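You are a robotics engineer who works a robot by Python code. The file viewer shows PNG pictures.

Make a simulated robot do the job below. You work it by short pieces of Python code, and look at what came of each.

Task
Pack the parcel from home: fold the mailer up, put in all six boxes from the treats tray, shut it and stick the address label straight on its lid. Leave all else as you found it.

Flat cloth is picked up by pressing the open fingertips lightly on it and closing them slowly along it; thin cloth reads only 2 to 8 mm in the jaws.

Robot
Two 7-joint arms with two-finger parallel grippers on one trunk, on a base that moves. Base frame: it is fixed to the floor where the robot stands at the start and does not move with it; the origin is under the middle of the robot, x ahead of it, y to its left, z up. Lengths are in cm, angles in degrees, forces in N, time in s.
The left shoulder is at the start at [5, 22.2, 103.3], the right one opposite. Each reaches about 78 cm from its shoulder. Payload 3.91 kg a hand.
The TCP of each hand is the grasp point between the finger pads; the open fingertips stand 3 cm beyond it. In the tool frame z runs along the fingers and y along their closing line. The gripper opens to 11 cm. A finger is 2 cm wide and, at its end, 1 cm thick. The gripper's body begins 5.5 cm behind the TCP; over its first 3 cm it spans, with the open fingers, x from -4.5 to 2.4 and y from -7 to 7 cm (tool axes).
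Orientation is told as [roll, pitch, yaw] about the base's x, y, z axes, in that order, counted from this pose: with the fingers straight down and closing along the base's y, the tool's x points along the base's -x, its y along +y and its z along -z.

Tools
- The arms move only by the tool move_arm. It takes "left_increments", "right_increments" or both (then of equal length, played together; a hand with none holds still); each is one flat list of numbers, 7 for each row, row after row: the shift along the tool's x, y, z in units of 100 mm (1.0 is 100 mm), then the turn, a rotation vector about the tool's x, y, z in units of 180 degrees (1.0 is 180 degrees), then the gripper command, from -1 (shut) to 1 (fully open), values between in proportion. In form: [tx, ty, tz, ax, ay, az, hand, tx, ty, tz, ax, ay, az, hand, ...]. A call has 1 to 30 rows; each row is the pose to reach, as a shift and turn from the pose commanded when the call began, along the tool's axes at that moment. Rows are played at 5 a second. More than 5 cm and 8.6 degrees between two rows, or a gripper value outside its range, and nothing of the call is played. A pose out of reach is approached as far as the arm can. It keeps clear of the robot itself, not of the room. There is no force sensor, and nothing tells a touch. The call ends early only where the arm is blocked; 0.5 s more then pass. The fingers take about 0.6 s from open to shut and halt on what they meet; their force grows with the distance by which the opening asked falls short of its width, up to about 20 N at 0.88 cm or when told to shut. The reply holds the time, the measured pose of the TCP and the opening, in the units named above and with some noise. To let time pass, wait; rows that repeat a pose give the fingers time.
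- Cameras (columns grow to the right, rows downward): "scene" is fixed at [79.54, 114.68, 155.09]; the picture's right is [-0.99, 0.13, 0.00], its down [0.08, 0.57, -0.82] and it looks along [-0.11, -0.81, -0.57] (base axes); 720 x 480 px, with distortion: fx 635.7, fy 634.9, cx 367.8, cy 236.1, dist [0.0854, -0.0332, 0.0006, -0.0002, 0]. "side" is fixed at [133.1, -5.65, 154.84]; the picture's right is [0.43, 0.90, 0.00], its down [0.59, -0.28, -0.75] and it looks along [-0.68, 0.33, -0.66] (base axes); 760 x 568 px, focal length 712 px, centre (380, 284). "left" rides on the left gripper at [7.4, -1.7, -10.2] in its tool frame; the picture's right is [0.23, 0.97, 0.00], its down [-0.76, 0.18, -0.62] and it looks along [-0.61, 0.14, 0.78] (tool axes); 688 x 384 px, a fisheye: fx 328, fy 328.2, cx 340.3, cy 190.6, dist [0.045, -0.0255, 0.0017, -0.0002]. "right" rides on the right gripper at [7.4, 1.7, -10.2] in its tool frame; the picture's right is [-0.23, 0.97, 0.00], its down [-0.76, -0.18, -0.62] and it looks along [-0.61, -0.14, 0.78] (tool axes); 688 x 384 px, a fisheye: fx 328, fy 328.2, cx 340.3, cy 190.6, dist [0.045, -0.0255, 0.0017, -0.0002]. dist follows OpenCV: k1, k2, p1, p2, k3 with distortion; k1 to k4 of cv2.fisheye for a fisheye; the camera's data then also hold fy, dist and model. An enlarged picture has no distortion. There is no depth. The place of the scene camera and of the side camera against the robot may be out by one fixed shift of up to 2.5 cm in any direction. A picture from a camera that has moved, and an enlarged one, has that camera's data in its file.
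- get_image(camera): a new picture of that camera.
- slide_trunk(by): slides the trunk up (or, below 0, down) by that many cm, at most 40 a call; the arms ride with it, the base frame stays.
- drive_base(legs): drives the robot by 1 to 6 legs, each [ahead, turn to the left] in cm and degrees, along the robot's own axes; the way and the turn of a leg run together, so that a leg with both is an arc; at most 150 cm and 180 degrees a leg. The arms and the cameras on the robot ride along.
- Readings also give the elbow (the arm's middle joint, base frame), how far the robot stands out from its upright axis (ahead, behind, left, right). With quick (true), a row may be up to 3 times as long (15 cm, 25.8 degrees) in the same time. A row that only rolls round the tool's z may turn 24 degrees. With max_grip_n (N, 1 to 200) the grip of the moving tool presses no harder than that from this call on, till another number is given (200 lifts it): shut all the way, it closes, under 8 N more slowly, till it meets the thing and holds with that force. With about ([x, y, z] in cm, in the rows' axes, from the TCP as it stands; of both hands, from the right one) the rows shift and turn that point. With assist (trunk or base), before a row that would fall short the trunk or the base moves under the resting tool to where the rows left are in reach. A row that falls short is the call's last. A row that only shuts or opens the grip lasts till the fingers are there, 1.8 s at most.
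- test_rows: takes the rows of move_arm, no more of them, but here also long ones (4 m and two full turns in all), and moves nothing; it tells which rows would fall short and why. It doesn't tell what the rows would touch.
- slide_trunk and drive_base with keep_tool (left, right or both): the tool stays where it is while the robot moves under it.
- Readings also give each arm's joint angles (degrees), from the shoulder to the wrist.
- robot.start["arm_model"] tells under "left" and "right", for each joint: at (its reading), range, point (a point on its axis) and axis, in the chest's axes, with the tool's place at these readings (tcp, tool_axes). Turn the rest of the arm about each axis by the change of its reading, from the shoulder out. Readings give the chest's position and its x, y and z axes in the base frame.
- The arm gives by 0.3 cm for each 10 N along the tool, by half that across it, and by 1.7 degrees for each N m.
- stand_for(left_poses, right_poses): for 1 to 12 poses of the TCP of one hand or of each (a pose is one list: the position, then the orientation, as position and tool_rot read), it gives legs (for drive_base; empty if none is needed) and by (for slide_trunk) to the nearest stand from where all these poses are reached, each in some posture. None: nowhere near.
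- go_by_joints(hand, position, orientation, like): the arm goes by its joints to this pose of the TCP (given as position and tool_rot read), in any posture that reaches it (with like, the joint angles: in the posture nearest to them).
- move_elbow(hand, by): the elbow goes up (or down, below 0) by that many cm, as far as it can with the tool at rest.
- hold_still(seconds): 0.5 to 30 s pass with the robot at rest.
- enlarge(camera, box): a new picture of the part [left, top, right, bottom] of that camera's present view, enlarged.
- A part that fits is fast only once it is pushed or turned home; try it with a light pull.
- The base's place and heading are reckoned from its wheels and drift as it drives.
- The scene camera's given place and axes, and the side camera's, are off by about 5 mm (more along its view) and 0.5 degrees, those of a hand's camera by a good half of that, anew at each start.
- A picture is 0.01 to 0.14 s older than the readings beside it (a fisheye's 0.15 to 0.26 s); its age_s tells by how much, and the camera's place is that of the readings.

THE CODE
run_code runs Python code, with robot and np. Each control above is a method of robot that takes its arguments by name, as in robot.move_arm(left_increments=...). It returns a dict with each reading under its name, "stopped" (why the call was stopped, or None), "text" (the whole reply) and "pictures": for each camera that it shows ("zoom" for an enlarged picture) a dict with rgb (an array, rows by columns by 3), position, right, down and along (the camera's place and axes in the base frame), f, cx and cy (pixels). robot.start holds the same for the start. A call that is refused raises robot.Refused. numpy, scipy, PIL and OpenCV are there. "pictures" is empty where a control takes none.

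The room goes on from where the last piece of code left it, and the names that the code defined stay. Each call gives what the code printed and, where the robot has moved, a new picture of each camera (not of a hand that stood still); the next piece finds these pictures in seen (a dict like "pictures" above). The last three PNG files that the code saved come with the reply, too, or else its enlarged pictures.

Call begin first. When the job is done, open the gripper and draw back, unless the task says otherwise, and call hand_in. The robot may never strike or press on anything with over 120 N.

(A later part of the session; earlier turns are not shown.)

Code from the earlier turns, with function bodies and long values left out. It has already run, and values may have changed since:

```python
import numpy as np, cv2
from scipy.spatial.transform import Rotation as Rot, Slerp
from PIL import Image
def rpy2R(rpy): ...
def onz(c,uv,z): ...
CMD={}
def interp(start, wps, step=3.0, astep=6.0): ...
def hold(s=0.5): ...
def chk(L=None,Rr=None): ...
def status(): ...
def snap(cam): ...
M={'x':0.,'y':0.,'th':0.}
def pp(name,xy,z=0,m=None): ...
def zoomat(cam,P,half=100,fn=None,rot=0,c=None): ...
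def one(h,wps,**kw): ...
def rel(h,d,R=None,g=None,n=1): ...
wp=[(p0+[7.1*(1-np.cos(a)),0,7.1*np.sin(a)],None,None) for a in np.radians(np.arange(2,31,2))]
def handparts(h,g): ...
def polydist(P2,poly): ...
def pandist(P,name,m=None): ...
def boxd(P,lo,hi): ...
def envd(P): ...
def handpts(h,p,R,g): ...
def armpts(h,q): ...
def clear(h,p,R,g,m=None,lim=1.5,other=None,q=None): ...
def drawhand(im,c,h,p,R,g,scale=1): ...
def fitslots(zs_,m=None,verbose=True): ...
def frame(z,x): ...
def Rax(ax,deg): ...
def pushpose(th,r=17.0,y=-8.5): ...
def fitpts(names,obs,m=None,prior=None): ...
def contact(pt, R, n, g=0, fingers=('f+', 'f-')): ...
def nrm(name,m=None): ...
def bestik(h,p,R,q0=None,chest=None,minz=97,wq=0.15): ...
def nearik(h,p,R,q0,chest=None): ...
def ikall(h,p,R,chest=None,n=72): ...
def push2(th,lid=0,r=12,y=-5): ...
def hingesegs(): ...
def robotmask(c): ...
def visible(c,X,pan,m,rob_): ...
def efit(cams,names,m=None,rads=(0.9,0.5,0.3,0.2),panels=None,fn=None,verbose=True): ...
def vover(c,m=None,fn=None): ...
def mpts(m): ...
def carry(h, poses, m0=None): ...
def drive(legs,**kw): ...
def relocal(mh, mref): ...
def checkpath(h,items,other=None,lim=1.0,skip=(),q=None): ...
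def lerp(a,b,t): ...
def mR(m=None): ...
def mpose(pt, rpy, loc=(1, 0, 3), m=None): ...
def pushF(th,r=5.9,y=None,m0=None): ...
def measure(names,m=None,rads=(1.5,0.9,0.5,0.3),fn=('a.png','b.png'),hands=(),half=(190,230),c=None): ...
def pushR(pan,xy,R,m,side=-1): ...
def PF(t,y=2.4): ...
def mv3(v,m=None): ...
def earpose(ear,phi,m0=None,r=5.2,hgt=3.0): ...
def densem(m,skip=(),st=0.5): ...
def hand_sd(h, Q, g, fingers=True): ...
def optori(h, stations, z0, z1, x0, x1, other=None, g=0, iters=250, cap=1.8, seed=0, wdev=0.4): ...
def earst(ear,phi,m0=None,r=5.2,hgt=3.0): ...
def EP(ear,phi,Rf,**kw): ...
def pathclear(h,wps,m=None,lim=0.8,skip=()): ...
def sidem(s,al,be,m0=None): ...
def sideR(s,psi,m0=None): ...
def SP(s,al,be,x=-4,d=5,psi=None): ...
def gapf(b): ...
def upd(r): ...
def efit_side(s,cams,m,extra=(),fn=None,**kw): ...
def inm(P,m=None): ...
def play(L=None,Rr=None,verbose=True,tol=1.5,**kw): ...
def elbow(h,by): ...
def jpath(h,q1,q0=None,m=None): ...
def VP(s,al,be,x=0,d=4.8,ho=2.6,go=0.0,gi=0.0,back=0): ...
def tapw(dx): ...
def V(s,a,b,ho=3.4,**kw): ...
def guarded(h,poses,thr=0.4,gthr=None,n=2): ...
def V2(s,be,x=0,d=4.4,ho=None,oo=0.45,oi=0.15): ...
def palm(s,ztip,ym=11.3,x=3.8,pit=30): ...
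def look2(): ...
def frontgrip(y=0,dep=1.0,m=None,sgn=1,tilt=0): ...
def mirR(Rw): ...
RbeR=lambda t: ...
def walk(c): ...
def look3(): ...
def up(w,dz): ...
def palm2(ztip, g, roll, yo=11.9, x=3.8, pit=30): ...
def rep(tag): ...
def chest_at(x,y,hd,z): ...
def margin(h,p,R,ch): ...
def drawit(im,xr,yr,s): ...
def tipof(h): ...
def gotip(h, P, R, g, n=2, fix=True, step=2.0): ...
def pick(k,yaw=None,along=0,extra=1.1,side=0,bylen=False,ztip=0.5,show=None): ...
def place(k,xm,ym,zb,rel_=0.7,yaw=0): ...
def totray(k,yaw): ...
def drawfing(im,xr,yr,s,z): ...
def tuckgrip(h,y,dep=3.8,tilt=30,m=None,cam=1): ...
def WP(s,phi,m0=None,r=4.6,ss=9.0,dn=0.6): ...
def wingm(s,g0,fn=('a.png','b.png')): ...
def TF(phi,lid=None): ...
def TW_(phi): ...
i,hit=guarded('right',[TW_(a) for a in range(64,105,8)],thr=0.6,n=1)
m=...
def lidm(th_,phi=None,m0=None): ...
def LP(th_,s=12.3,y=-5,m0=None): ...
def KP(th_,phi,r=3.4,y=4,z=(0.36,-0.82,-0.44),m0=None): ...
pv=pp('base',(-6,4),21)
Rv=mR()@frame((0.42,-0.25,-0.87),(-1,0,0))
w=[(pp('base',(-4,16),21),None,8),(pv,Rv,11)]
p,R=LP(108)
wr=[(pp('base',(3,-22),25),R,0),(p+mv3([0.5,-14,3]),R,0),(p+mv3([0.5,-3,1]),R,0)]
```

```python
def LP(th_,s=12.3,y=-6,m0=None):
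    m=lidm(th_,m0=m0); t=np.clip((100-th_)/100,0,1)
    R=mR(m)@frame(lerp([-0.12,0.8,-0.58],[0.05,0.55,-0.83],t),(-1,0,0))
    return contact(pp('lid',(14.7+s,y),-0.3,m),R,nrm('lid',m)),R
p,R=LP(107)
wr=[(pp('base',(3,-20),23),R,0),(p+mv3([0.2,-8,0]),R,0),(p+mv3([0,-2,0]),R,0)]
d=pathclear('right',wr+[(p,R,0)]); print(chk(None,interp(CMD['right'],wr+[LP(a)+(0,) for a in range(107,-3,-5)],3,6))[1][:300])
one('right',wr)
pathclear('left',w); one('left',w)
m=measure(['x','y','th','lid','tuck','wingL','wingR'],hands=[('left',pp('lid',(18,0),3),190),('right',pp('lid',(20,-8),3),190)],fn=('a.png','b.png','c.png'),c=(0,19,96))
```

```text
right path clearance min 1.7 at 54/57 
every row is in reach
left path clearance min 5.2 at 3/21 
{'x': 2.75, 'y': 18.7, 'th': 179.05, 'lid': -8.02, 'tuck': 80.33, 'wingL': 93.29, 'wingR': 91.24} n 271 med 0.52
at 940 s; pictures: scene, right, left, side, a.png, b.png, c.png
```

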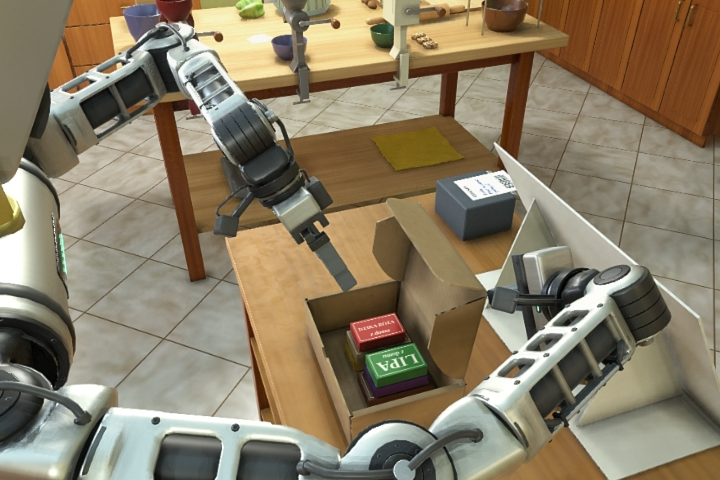

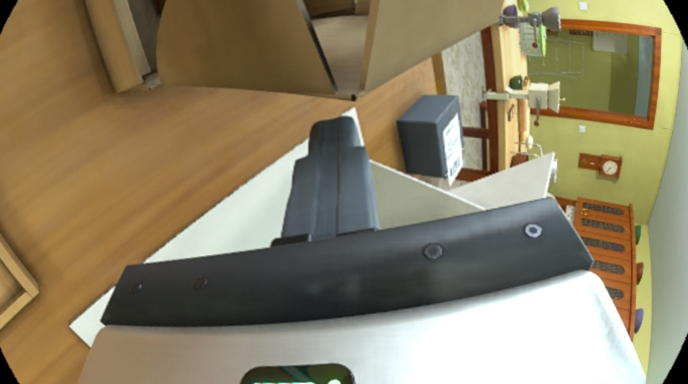

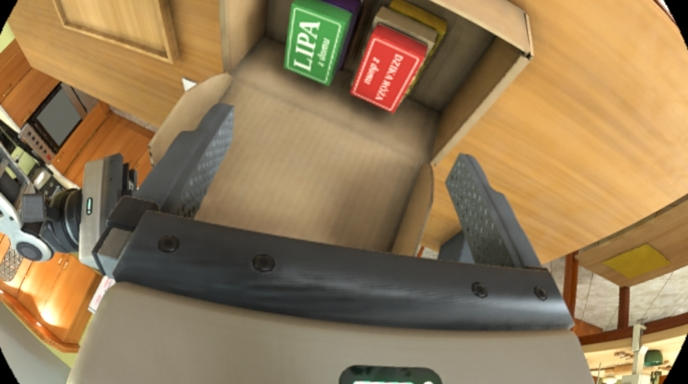

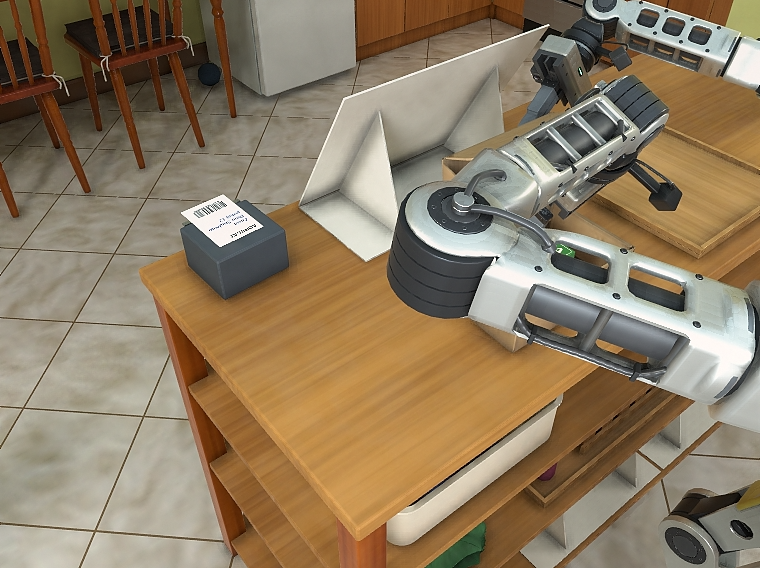

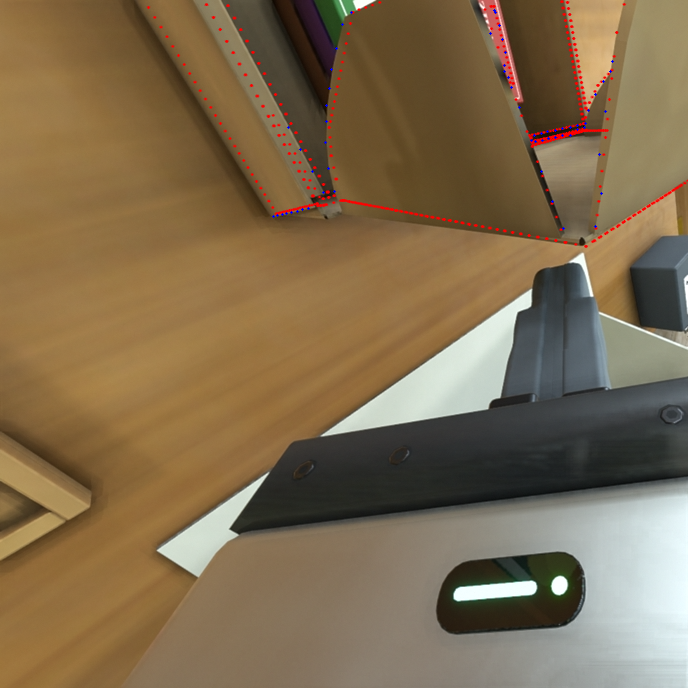

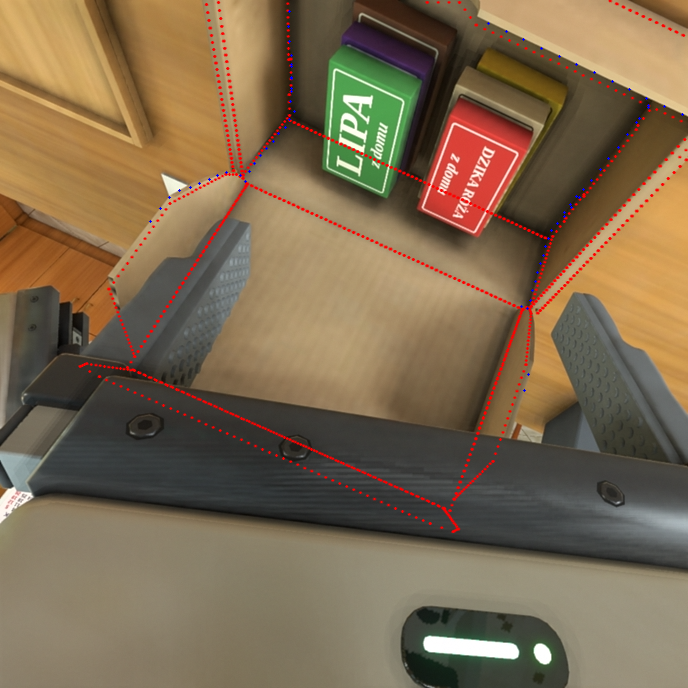

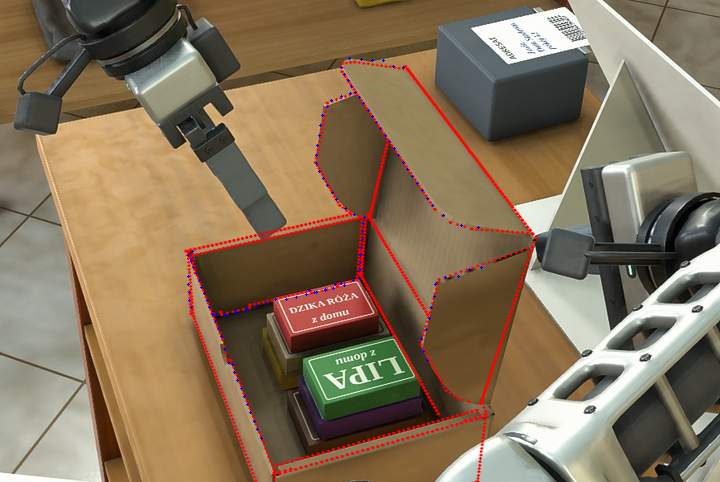

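```python
M.update({k:m[k] for k in ['x','y','th','lid','tuck','wingL','wingR']})
pk,Rk=KP(29,45)
w=[(pp('base',(-9,17),19),None,0),(pk+mv3([-2,9,1]),Rk,0)]
pathclear('left',w); one('left',w)
one('right',[LP(107)+(0,)])
i,hit=guarded('right',[LP(a)+(0,) for a in (100,94,88,82,77,72,66,60)],thr=0.55,n=1)
m=measure(['x','y','th','back','lid','tuck','wingL','wingR'],lidm(60),hands=[('left',pp('lid',(20,5),3),190),('right',pp('lid',(20,-8),3),190)],fn=('a.png','b.png','c.png'),c=(1,19,94))
print(180-m['back']-m['lid'])
```

```text
left path clearance min 7.2 at 0/26 
(0, array([ 0.  , -0.12, -0.26]), 0.01)
(1, array([-0.04, -0.06, -0.29]), 0.01)
(2, array([ 0.08, -0.14, -0.3 ]), 0.01)
(3, array([-0.18, -0.09, -0.26]), 0.01)
(4, array([-0.12, -0.02, -0.24]), 0.01)
(5, array([-0.02, -0.14, -0.33]), 0.01)
(6, array([-0.03, -0.04, -0.21]), 0.01)
(7, array([-0.1 , -0.12, -0.1 ]), 0.01)
{'x': 2.72, 'y': 18.15, 'th': 180.86, 'back': 115.33, 'lid': -4.92, 'tuck': 97.6, 'wingL': 65.43, 'wingR': 90.09} n 223 med 1.23
69.58312671372542
at 949 s; pictures: scene, right, left, side, a.png, b.png, c.png
```

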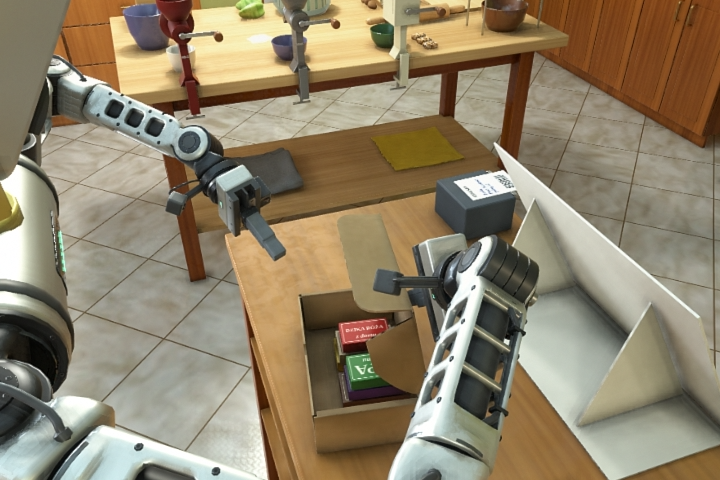

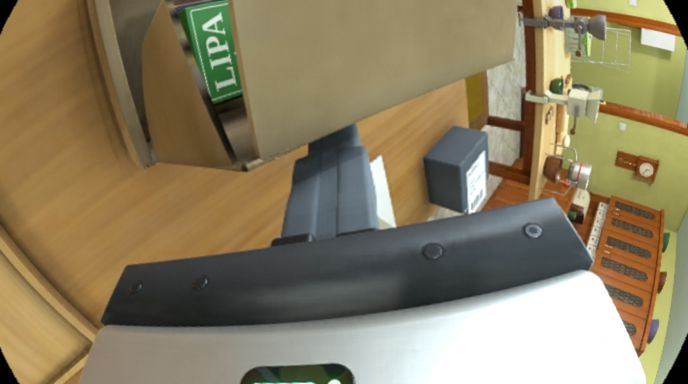

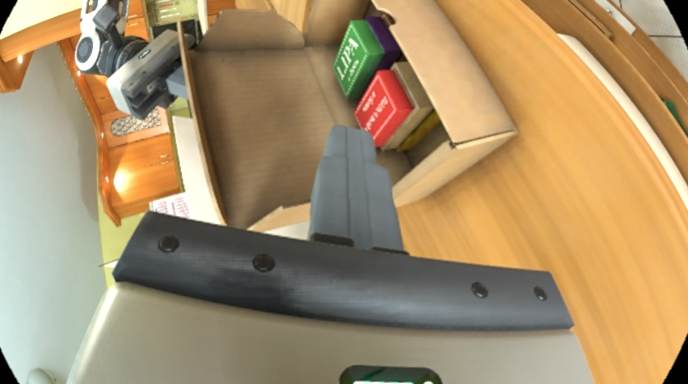

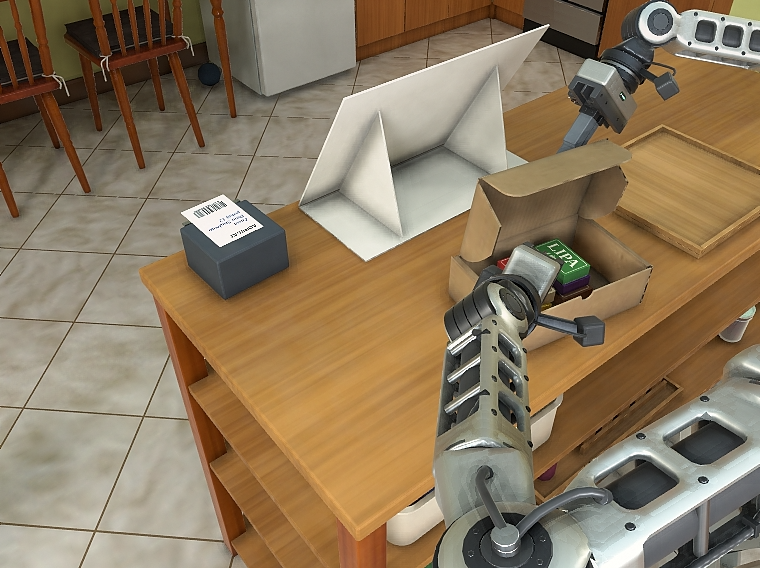

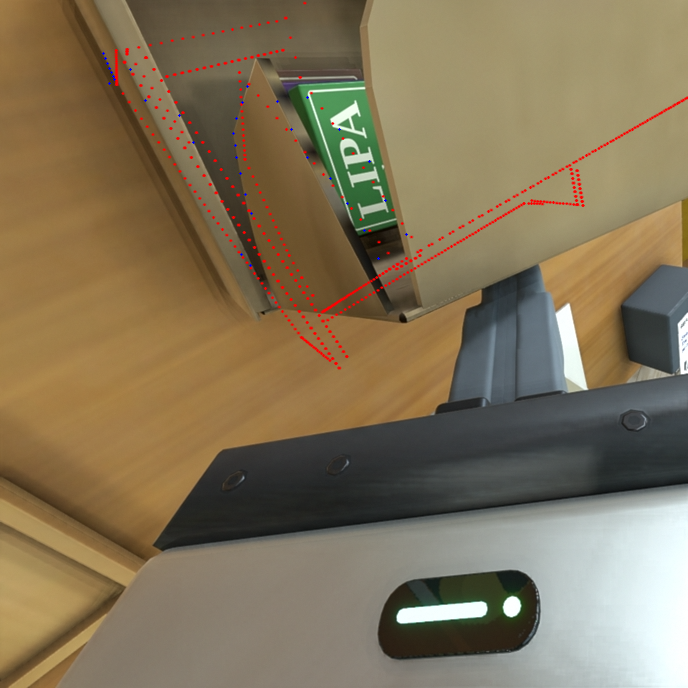

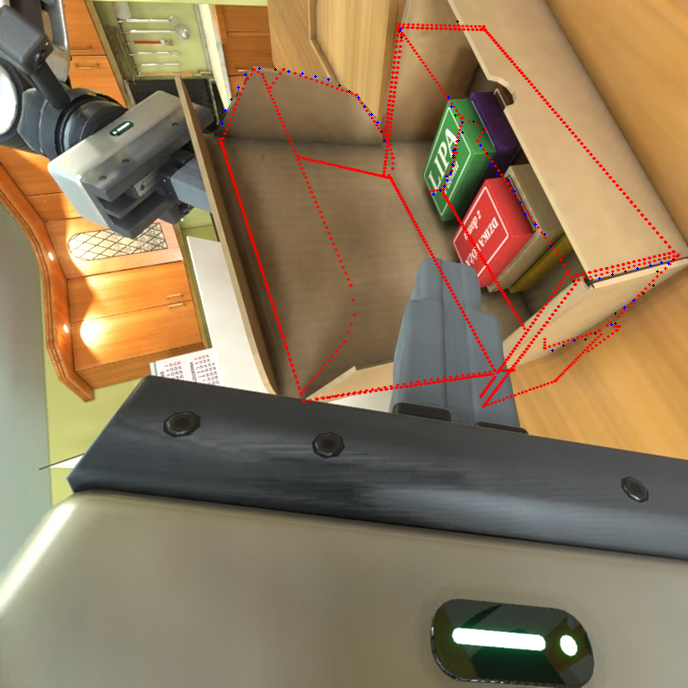

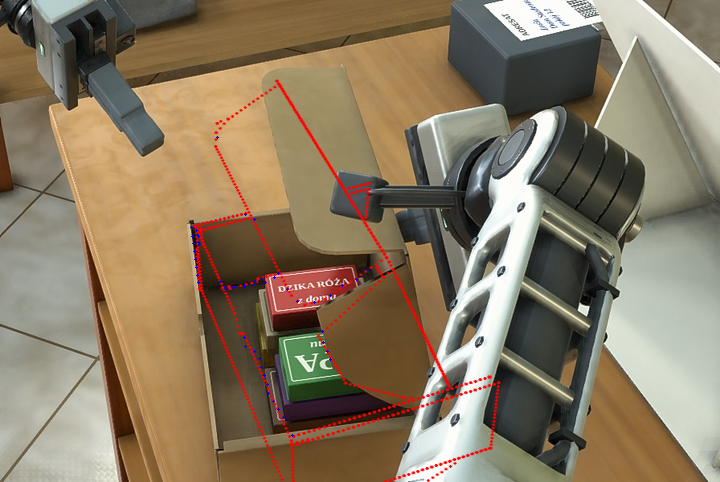

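```python
cs=zoomat('scene',[3,19,92],150); cd=zoomat('side',[3,19,92],150)
Image.fromarray(cs['rgb']).save('a.png'); Image.fromarray(cd['rgb']).save('b.png')
sc_=snap('scene'); sd_=snap('side')
for nm,c_,uv,z in [('FL top',sc_,(300,297),91.45),('FR top',sc_,(312,415),91.45),('FR bot',sc_,(316,452),84.1),('FR top side',sd_,(652,268),91.45)]:
    print(nm,onz(c_,uv,z))
```

```text
FL top [10.79  6.51 91.45]
FR top [15.1  28.66 91.45]
FR bot [14.96 28.73 84.1 ]
FR top side [15.07 28.57 91.45]
at 949 s; pictures: a.png, b.png
```

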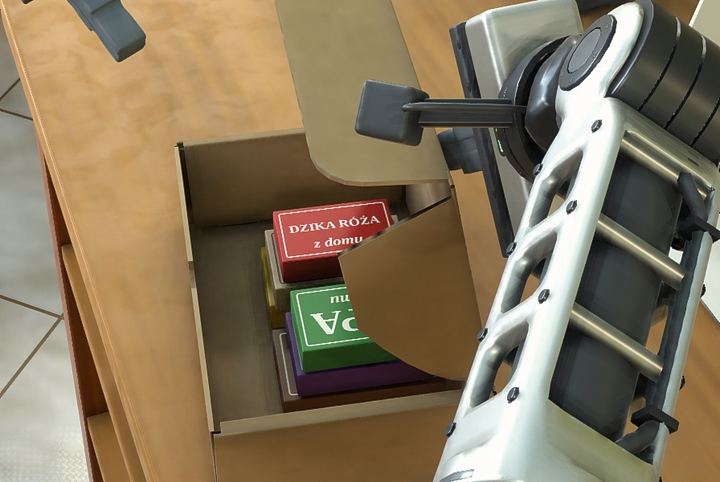

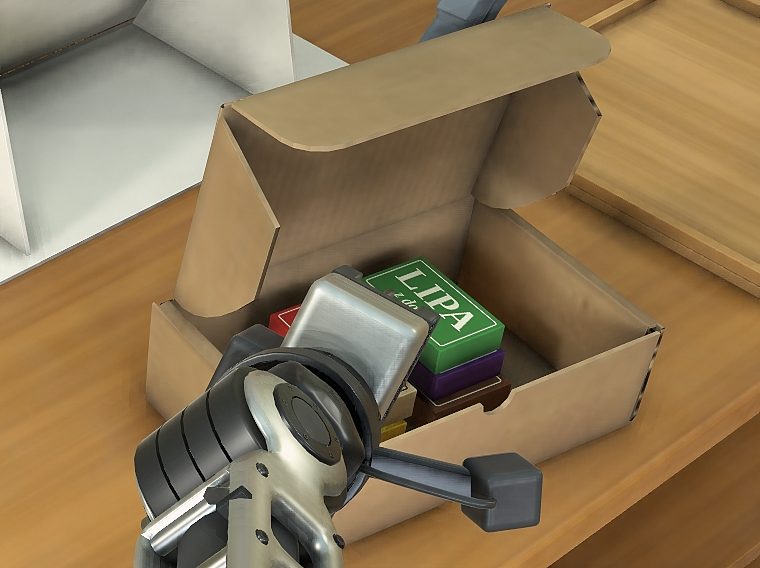

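```python
FL=np.array([10.79,6.51]); FR=np.array([15.08,28.6]); u=(FL-FR)/np.linalg.norm(FL-FR); xdir=np.array([u[1],-u[0]])
c_=(FL+FR)/2+xdir*7.8; m0=dict(M,x=c_[0],y=c_[1],th=np.degrees(np.arctan2(xdir[1],xdir[0]))%360,back=89); m0=lidm(76,m0=m0); print(m0['x'],m0['y'],m0['th'])
cams=[zoomat('left',pp('base',(3,0),10,m0),190),zoomat('right',pp('base',(3,-9),10,m0),190),cs,cd]
m=efit(cams,['x','y','th','lid','tuck'],m0,rads=(1.5,0.9,0.5),fn=None)
m=efit(cams,['x','y','th','back','front','lid','tuck','wingL','wingR'],m,rads=(0.5,0.3),fn=['a.png','b.png'])
print(180-m['back']-m['lid'])
Image.fromarray(np.hstack([zoomat('side',pp('base',(6,11),8,m),30)['rgb'],zoomat('side',pp('base',(6,-11),8,m),30)['rgb']])).save('c.png')
```

```text
5.278057404373185 19.042020540300545 169.00965022258393
{'x': 5.37, 'y': 18.57, 'th': 169.81, 'lid': 12.41, 'tuck': 75.42} n 433 med 1.63
{'x': 5.47, 'y': 18.61, 'th': 169.98, 'back': 91.73, 'front': 90.78, 'lid': 7.97, 'tuck': 78.34, 'wingL': 90.93, 'wingR': 93.78} n 436 med 1.02
80.30628359243633
at 949 s; pictures: a.png, b.png, c.png
```

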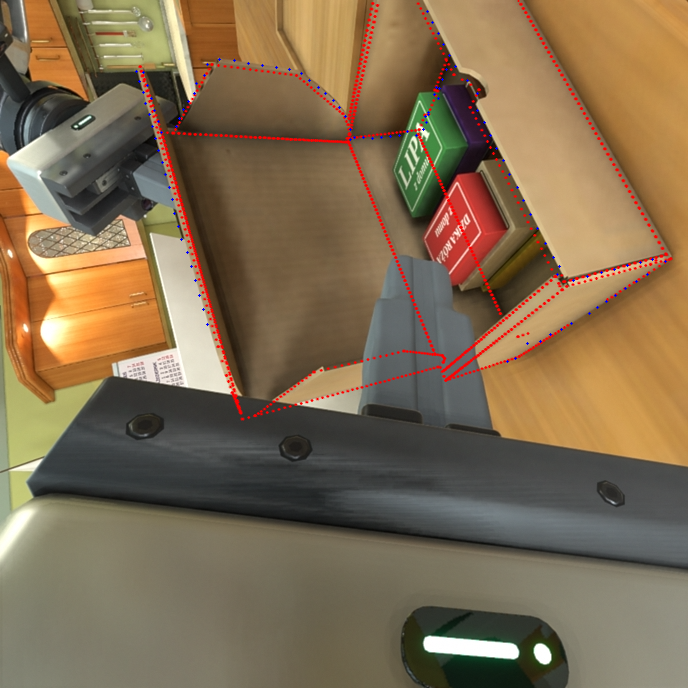

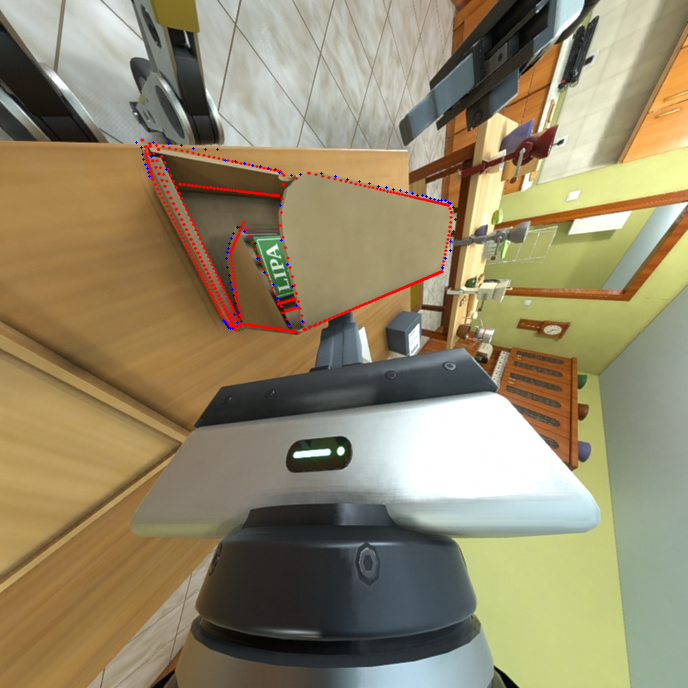

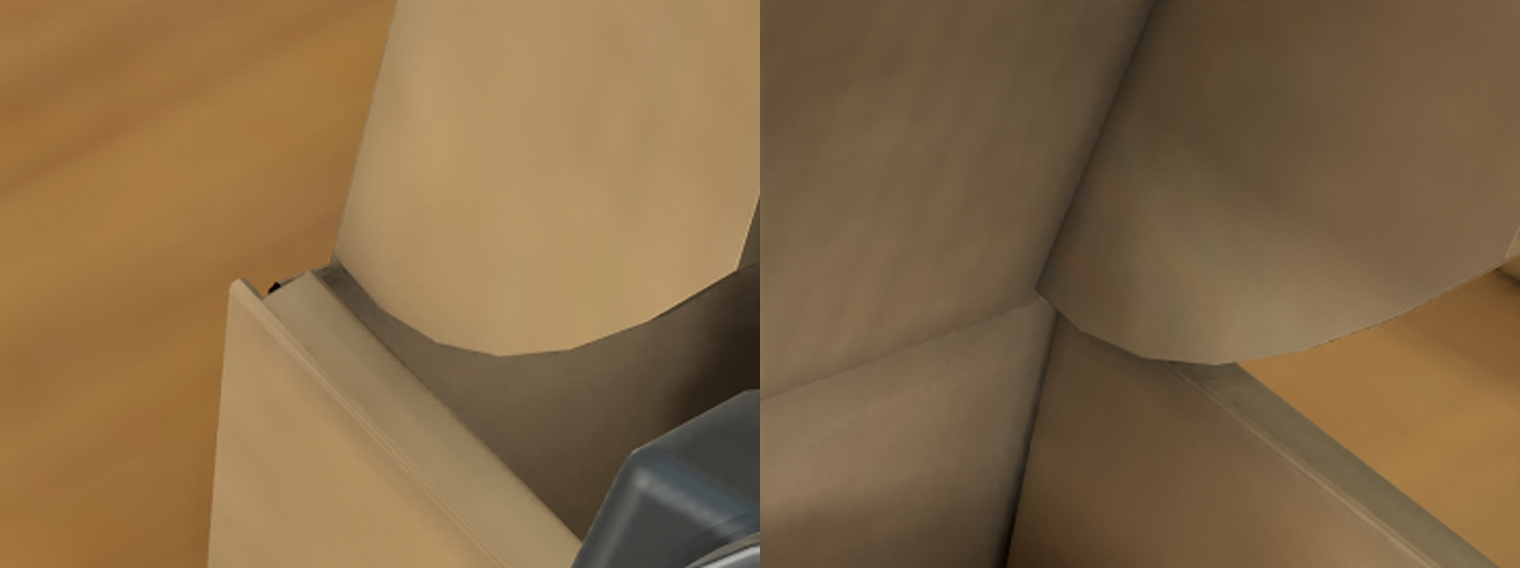

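```python
M.update({k:m[k] for k in ['x','y','th','tuck','wingL','wingR']}); M.update(back=89,front=89.5); M.update(lidm(80))
one('right',[rel('right',mv3([4.5,0,0.3]),None,0)],step=1.0)
m=measure(['x','y','th','lid','tuck'],lidm(92),hands=[('left',pp('base',(3,0),10),190),('right',pp('base',(5,-9),10),190)],fn=None,c=(3,19,94),half=(150,150))
m=efit(CAMS,['x','y','th','back','front','lid','tuck','wingL','wingR'],m,rads=(0.5,0.3),fn=['a.png','b.png','c.png'])
print(180-m['back']-m['lid'])
```

```text
{'x': 5.35, 'y': 18.71, 'th': 169.87, 'lid': 4.62, 'tuck': 77.08} n 448 med 1.05
{'x': 5.41, 'y': 18.7, 'th': 169.94, 'back': 92.89, 'front': 90.22, 'lid': -1.48, 'tuck': 79.28, 'wingL': 89.17, 'wingR': 94.53} n 453 med 0.85
88.58409485151446
at 951 s; pictures: scene, right, side, a.png, b.png, c.png
```

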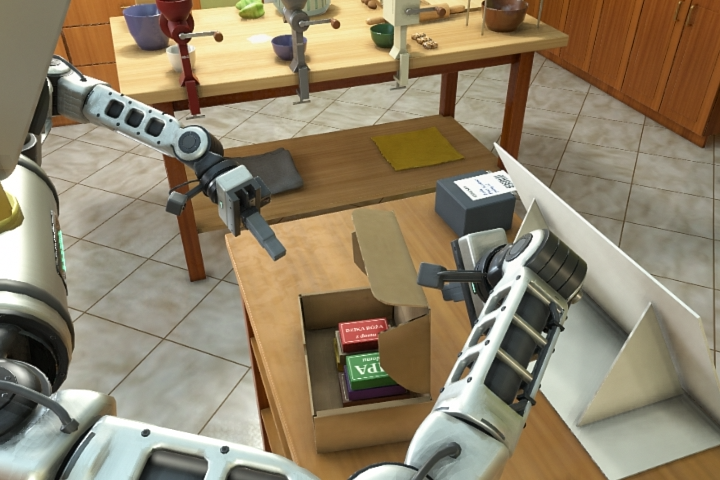

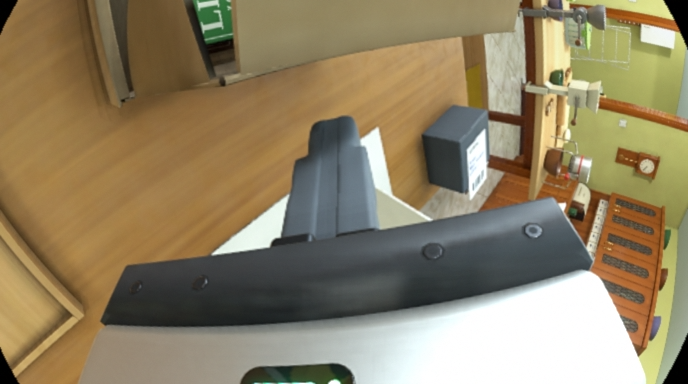

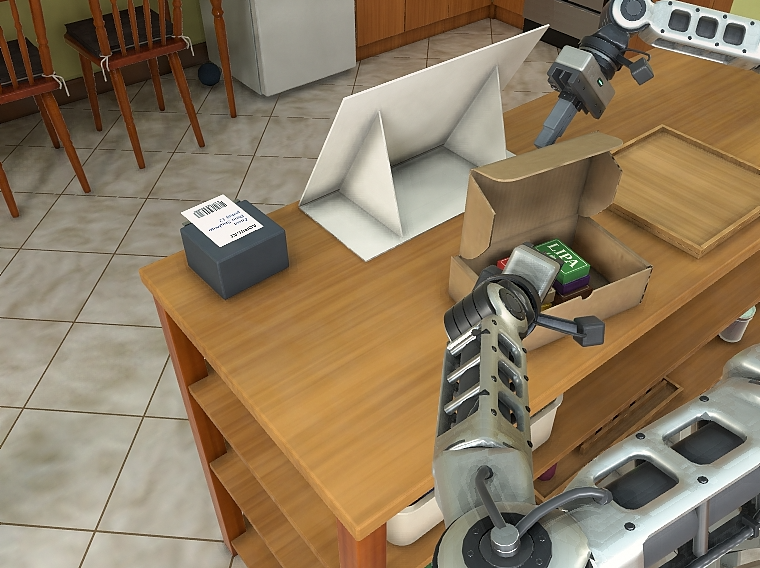

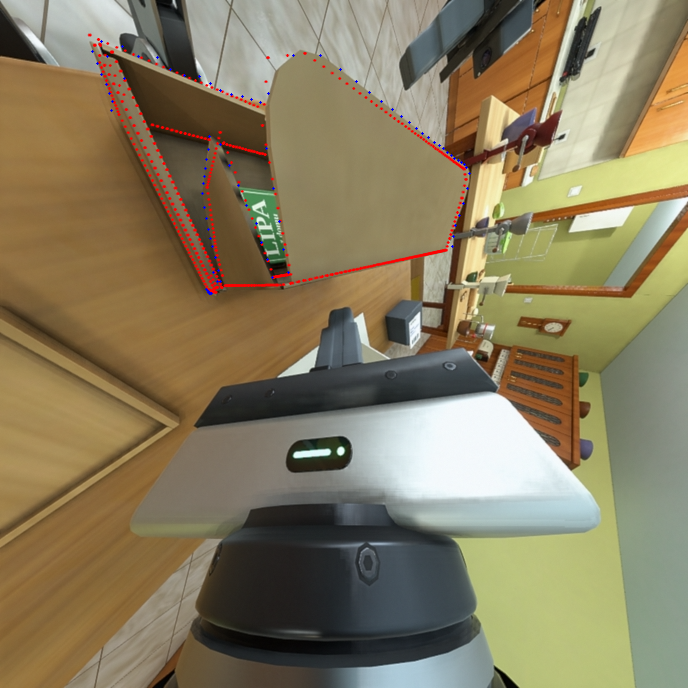

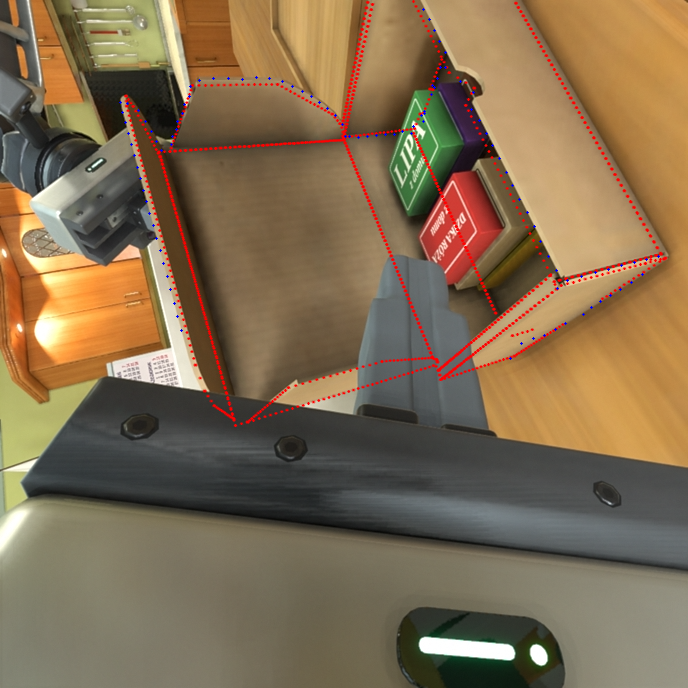

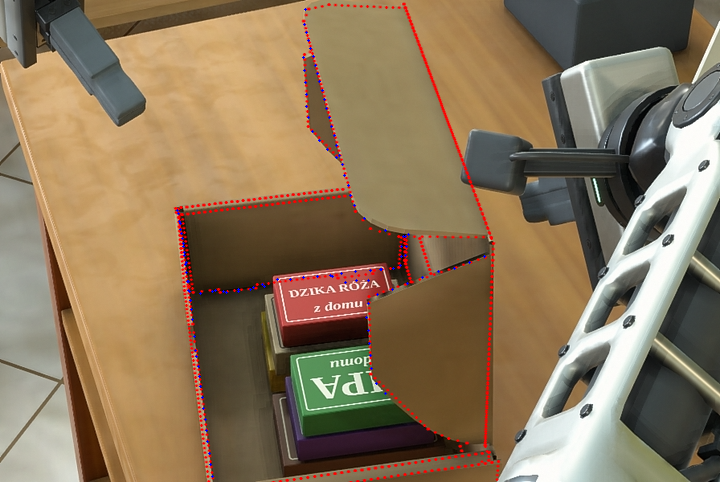

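```python
M.update(x=5.38,y=18.72,th=169.9,back=90,front=90,tuck=78.5,wingL=90,wingR=93); M.update(lidm(88.5))
Rs=mR()@rpy2R([0,-35,0])
def stop_(dx=0): return contact(pp('front',(-(7.55+4.6),-1),-0.3)+mv3([dx,0,0]),Rs,nrm('front'),8),Rs
def KP(th_,phi,r=5.0,y=0,m0=None):
    m=lidm(th_,phi,m0); R=mR(m)@rpy2R([0,-35,0])
    return contact(pp('tuck',(29.35+r,y),-0.3,m),R,nrm('tuck',m),8),R
def LP(th_,s=11.8,y=-3,m0=None):
    m=lidm(th_,m0=m0); t=np.clip((100-th_)/100,0,1)
    R=mR(m)@frame(lerp([-0.12,0.8,-0.58],[-0.05,0.7,-0.72],t),(-1,0,0))
    return contact(pp('lid',(14.7+s,y),-0.3,m),R,nrm('lid',m)),R
checkpath('left',[('stop',)+stop_()+(8,lidm(35))]+[((a,ph_),)+KP(a,ph_,r)+(8,lidm(a,max(ph_,78))) for a,ph_,r in[(30,55,5),(30,78,5),(30,104,5),(21,104,3.1)]],other=LP(28)+(0,),lim=2.5)
checkpath('right',[(a,)+LP(a)+(0,lidm(min(a,88.5))) for a in(95,88,60,40,28,0)],other=stop_()+(8,),lim=2.5)
```

```text
stop [15.8 17.9 90.8] [  73.   20. -101.  131.   32.  -94.   98.] mg 13 elb [ 19. -12. 108.] ['f+-front 0.0', 'f--front 0.0', 'body-tuck 2.0']
(30, 55) [16.3 16.8 99.8] [  82.   21.  -87.  138.   50. -101.   96.] mg 6 elb [ 18. -12. 113.] ['f+-tuck 1.6', 'f--tuck 1.6']
(30, 78) [16.3 16.8 97.3] [  79.   21.  -91.  137.   44. -100.   97.] mg 7 elb [ 18. -13. 111.] ['f+-tuck 0.0', 'f--tuck 0.0']
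(30, 104) [14.6 17.1 95.9] [ 79.  22. -93. 134.  42. -96.  95.] mg 10 elb [ 19. -13. 111.] ['f+-front 1.6', 'f+-tuck 0.0', 'f--front 1.6', 'f--tuck 0.0']
(21, 104) [14.6 17.1 95.5] [ 78.  22. -94. 133.  41. -95.  95.] mg 11 elb [ 19. -13. 111.] ['f+-front 1.2', 'f+-lid 2.3', 'f+-tuck 0.0', 'f--front 1.2', 'f--lid 2.3', 'f--tuck 0.0']
95 [ -3.8  25.8 104.8] [ 75.  43. -69.  86. 118. -61.  44.] mg 46 elb [ 18.  60. 112.] ['f+-lid 1.4', 'f+-tuck 2.1', 'f--lid 1.4', 'f--tuck 2.3', 'body-lid 1.3', 'body-tuck 1.6', 'body-wingR 1.6']
88 [ -2.4  25.4 105. ] [ 77.  44. -71.  90. 117. -59.  47.] mg 47 elb [ 19.  60. 112.] ['f+-lid 0.0', 'f+-tuck 0.7', 'f--lid 0.0', 'f--tuck 0.9', 'f--wingR 2.0', 'body-lid 0.9', 'body-tuck 0.9', 'body-wingR 1.0']
60 [  3.   24.  104.2] [ 77.  49. -74. 105. 109. -54.  60.] mg 39 elb [ 20.  62. 112.] ['f+-lid 0.4', 'f+-tuck 1.9', 'f--lid 0.0', 'f--tuck 2.0', 'body-lid 1.5', 'body-tuck 2.0', 'body-wingR 1.7']
40 [  6.2  23.3 101.9] [ 75.  50. -76. 113. 101. -51.  68.] mg 31 elb [ 21.  63. 112.] ['f+-lid 0.6', 'f+-tuck 2.4', 'f--lid 0.0', 'body-lid 2.2', 'body-wingR 2.3']
28 [  7.7  22.9 100. ] [ 74.  51. -78. 117.  96. -49.  72.] mg 27 elb [ 21.  63. 111.] ['f+-lid 0.6', 'f--lid 0.0']
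0 [10.3 22.4 94.6] [ 68.  50. -82. 121.  83. -46.  79.] mg 23 elb [ 21.  63. 109.] ['f+-front 2.4', 'f+-lid 0.7', 'f+-tuck 2.0', 'f--front 2.2', 'f--lid 0.0', 'f--tuck 1.7']
at 951 s; pictures: none, as the robot has not moved
```

```python
w=[rel('right',mv3([1,-12,1]),None,0)]
pathclear('right',w); one('right',w)
p,R=stop_(-1.5)
w=[(p+mv3([-1,3,7]),R,8),(p,R,8)]
pathclear('left',w); one('left',w)
one('left',[stop_()+(8,2)],step=1)
M0_=dict(M); wp=[]
for t in np.linspace(0,1,7)[1:]:
    M.update(x=M0_['x']+(2.6-M0_['x'])*t,y=M0_['y']+(18.9-M0_['y'])*t,th=M0_['th']+(177-M0_['th'])*t); Rs=mR()@rpy2R([0,-35,0]); wp.append(stop_()+(8,))
one('left',wp,step=1)
m=measure(['x','y','th','lid','tuck'],M,hands=[('left',pp('base',(-2,0),6),190)],fn=None,c=(3,19,94),half=(150,150))
m=efit(CAMS,['x','y','th','back','front','lid','tuck'],m,rads=(0.5,0.3),fn=['a.png','b.png','c.png'])
print(180-m['back']-m['lid']); status()
```

```text
right path clearance min 2.4 at 0/13 
left path clearance min 1.5 at 23/24 
left hand would fall short: row 6, 7, 8, 9, 10, 11, 12 (row 6: joint 4 at its end (1 is at the shoulder); short by 1.0 cm and 5.0 degrees; another posture of the arm reaches the last pose; with assist the robot looks for a place from which the rows are in reach)
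Traceback (most recent call last):
  File "code175", line 5, in <module>
    pathclear('left',w); one('left',w)
                         ~~~^^^^^^^^^^
  File "code27", line 2, in one
    def one(h,wps,**kw): return mv(**{h:wps},**kw)
                                ~~^^^^^^^^^^^^^^^^
  File "code22", line 14, in mv
    if not ok: print(t); raise RuntimeError('not in reach, nothing moved')
                         ^^^^^^^^^^^^^^^^^^^^^^^^^^^^^^^^^^^^^^^^^^^^^^^^^
RuntimeError: not in reach, nothing moved
at 952 s; pictures: scene, right, side
```

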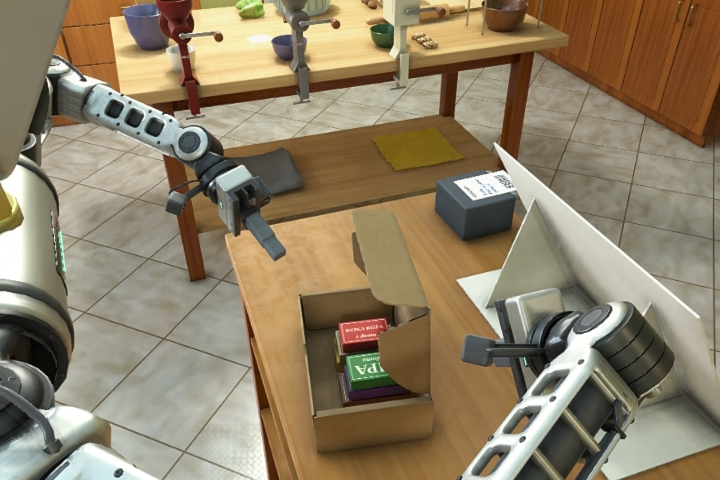

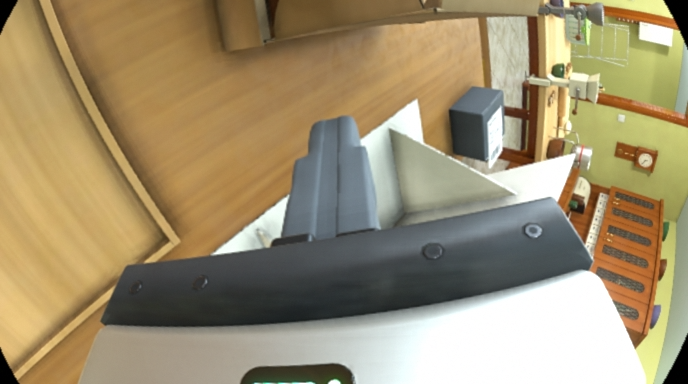

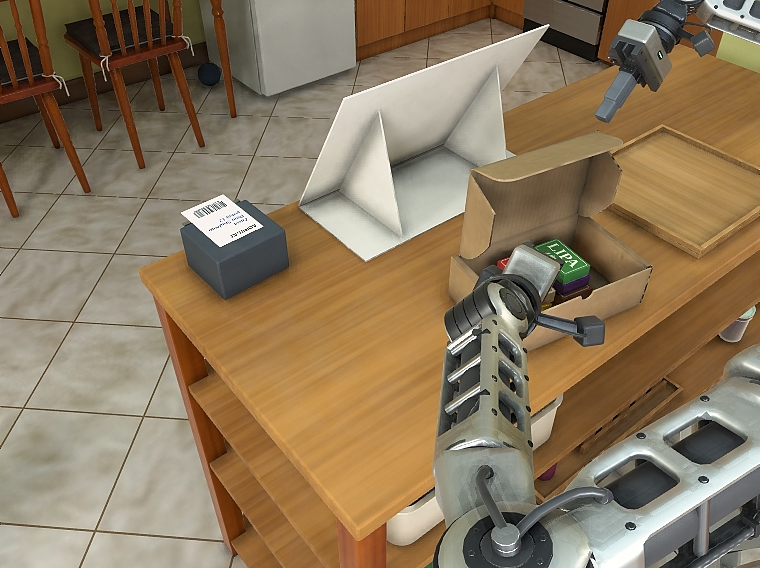

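```python
Rs=mR()@rpy2R([0,-20,0])
p,R=stop_(-1.2)
Rmid=Rot.from_matrix(CMD['left'][1]); from scipy.spatial.transform import Slerp
Rmid=Slerp([0,1],Rot.from_matrix([CMD['left'][1],R]))(0.35).as_matrix()
w=[(p+mv3([-1.0,6,4]),Rmid,2),(p+mv3([-0.3,1,1]),R,8),(p,R,8)]
d=pathclear('left',w); ok,t=chk(interp(CMD['left'],w,3,6)); print(t[:300])
if ok and d>0.8:
    one('left',w)
    one('left',[stop_()+(8,2)],step=1)
    M0_=dict(M); wp=[]
    for t in np.linspace(0,1,7)[1:]:
        M.update(x=M0_['x']+(2.2-M0_['x'])*t,y=M0_['y']+(18.9-M0_['y'])*t,th=M0_['th']+(176-M0_['th'])*t); Rs=mR()@rpy2R([0,-20,0]); wp.append(stop_()+(8,))
    one('left',wp,step=1)
    m=measure(['x','y','th','lid','tuck'],M,hands=[('left',pp('base',(-2,0),6),190)],fn=None,c=(3,19,94),half=(150,150))
    m=efit(CAMS,['x','y','th','back','front','lid','tuck'],m,rads=(0.5,0.3),fn=['a.png','b.png','c.png'])
    print(180-m['back']-m['lid']); status()
```

```text
left path clearance min 1.2 at 23/24 
every row is in reach
{'x': 2.13, 'y': 19.0, 'th': 176.01, 'lid': 3.35, 'tuck': 73.72} n 167 med 0.37
{'x': 2.03, 'y': 19.01, 'th': 176.22, 'back': 93.2, 'front': 88.99, 'lid': -1.28, 'tuck': 75.8} n 169 med 0.4
88.07971222096828
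left p [11.98 19.19 91.2 ] rpy [  0.2 -19.7 176.1] open 8.01 err [-0.09 -0.03 -0.18] J [87.9, 14.5, -103.4, 115.0, 62.1, -80.2, 97.0] elb [ 17.  -9. 115.]
right p [ -3.53  39.07 105.84] rpy [  46.     2.5 -178.9] open 0.01 err [ 0.09 -0.14 -0.27] J [78.7, 53.4, -67.7, 78.6, 122.5, -81.7, 28.4] elb [ 22.  64. 114.]
base [  48.92   21.03 -175.63] chest z 116.75 t 957.3
at 957 s; pictures: scene, left, side, a.png, b.png, c.png
```

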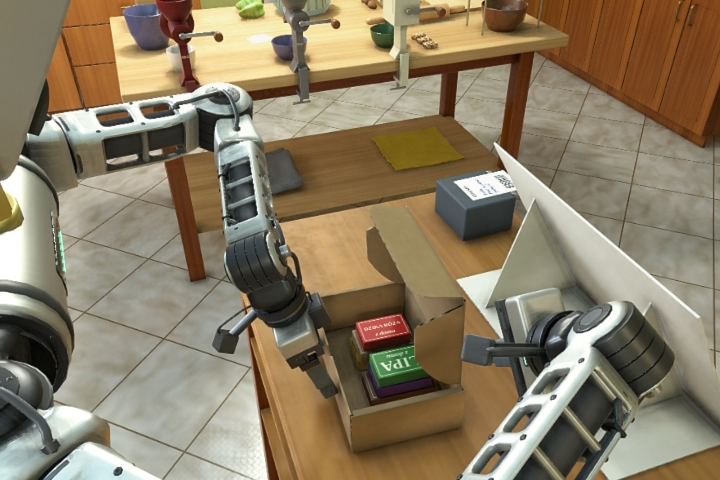

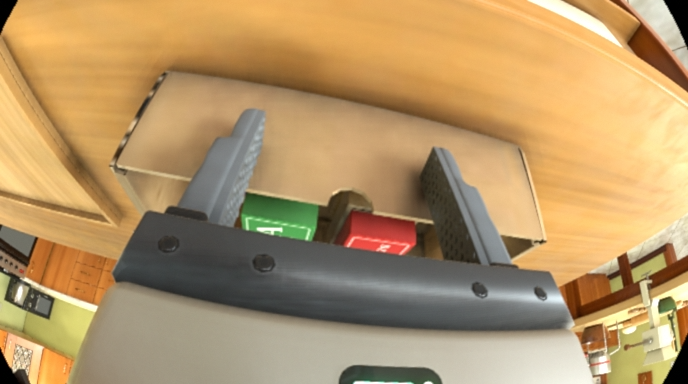

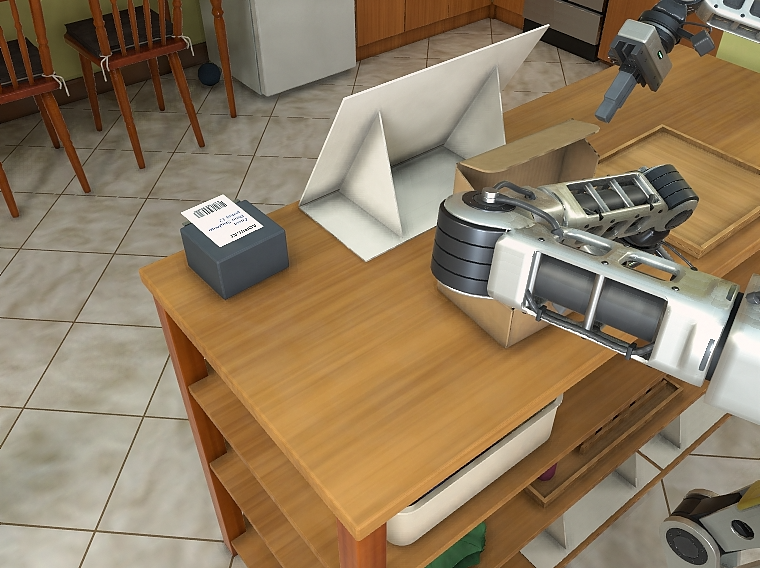

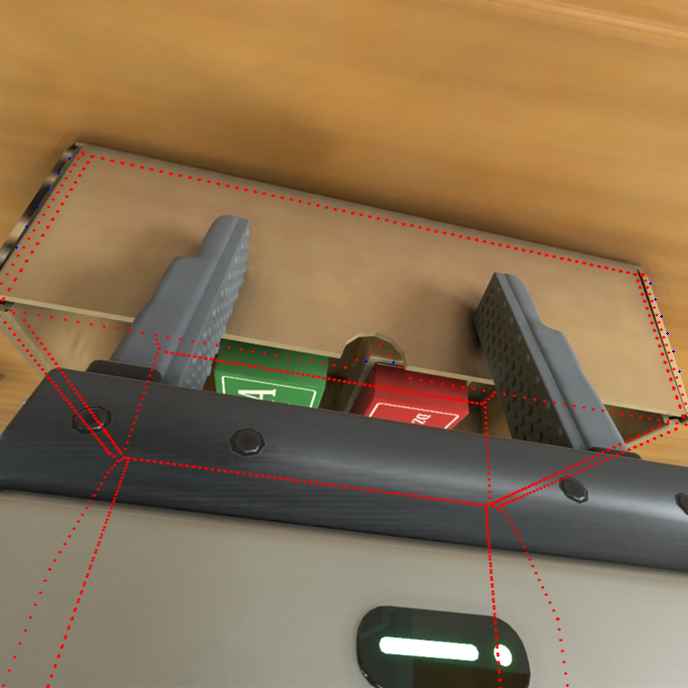

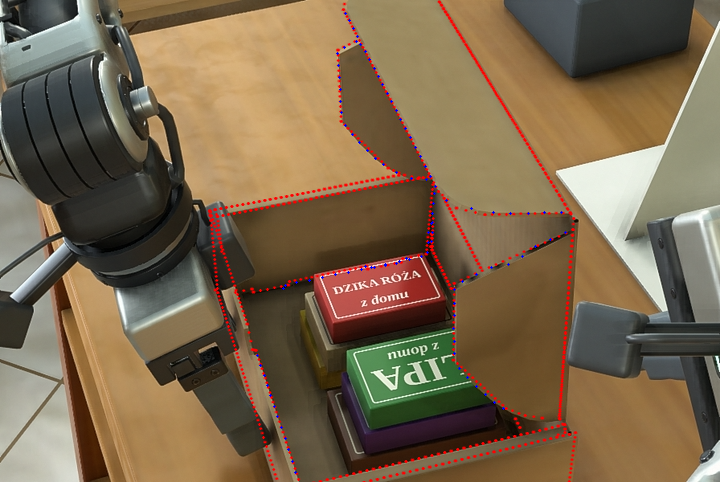

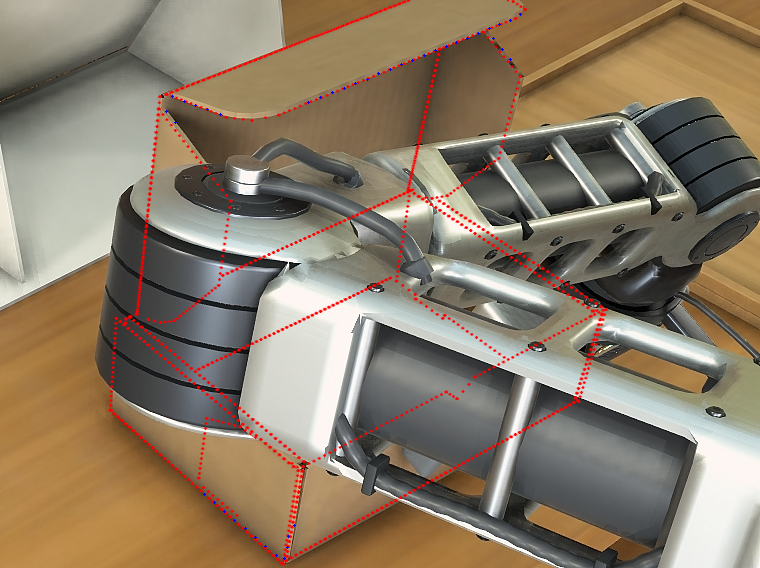

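```python
M.update(x=2.08,y=19.0,th=176.1,back=91.5,front=90.5,tuck=77); M.update(lidm(88))
Rs=mR()@rpy2R([0,-37,0])
one('left',[stop_(-0.1)+(8,)],step=1,astep=4)
p,R=LP(96)
w=[(p+mv3([0.3,-9,0]),R,0),(p,R,0)]
pathclear('right',w); one('right',w)
i,hit=guarded('right',[LP(a)+(0,) for a in (88,81,74,67,60,53,46)],thr=0.6,n=1)
m=measure(['x','y','th','lid','tuck'],lidm(46),hands=[('left',pp('base',(-4,0),8),190),('right',pp('base',(0,-9),10),190)],fn=('a.png','b.png','c.png'),c=(3,19,92),half=(150,150))
print(180-m['back']-m['lid']); status()
```

```text
right path clearance min 1.6 at 16/17 
(0, array([ 0.01,  0.13, -0.52]), 0.01)
(1, array([ 0.04,  0.09, -0.31]), 0.01)
(2, array([-0.03, -0.04, -0.25]), 0.01)
(3, array([ 0.02, -0.01, -0.23]), 0.01)
(4, array([-0.05, -0.06, -0.19]), 0.01)
(5, array([ 0.02,  0.03, -0.3 ]), 0.01)
(6, array([ 0.04, -0.09,  0.02]), 0.01)
{'x': 2.16, 'y': 18.99, 'th': 176.42, 'lid': 40.85, 'tuck': 72.37} n 164 med 0.3
47.65153926779335
left p [12.62 19.25 90.52] rpy [  0.2 -36.7 176.2] open 8.01 err [-0.02 -0.03 -0.18] J [88.5, 11.5, -111.1, 123.2, 41.5, -85.8, 112.6] elb [ 17.  -8. 114.]
right p [  1.66  23.8  102.75] rpy [ 48.9   3.4 179.7] open 0.01 err [-0.04  0.09  0.02] J [77.8, 45.0, -75.4, 97.9, 114.2, -58.6, 50.1] elb [ 19.  61. 112.]
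base [  48.91   21.03 -175.63] chest z 116.0 t 964.8
at 965 s; pictures: scene, right, left, side, a.png, b.png, c.png
```

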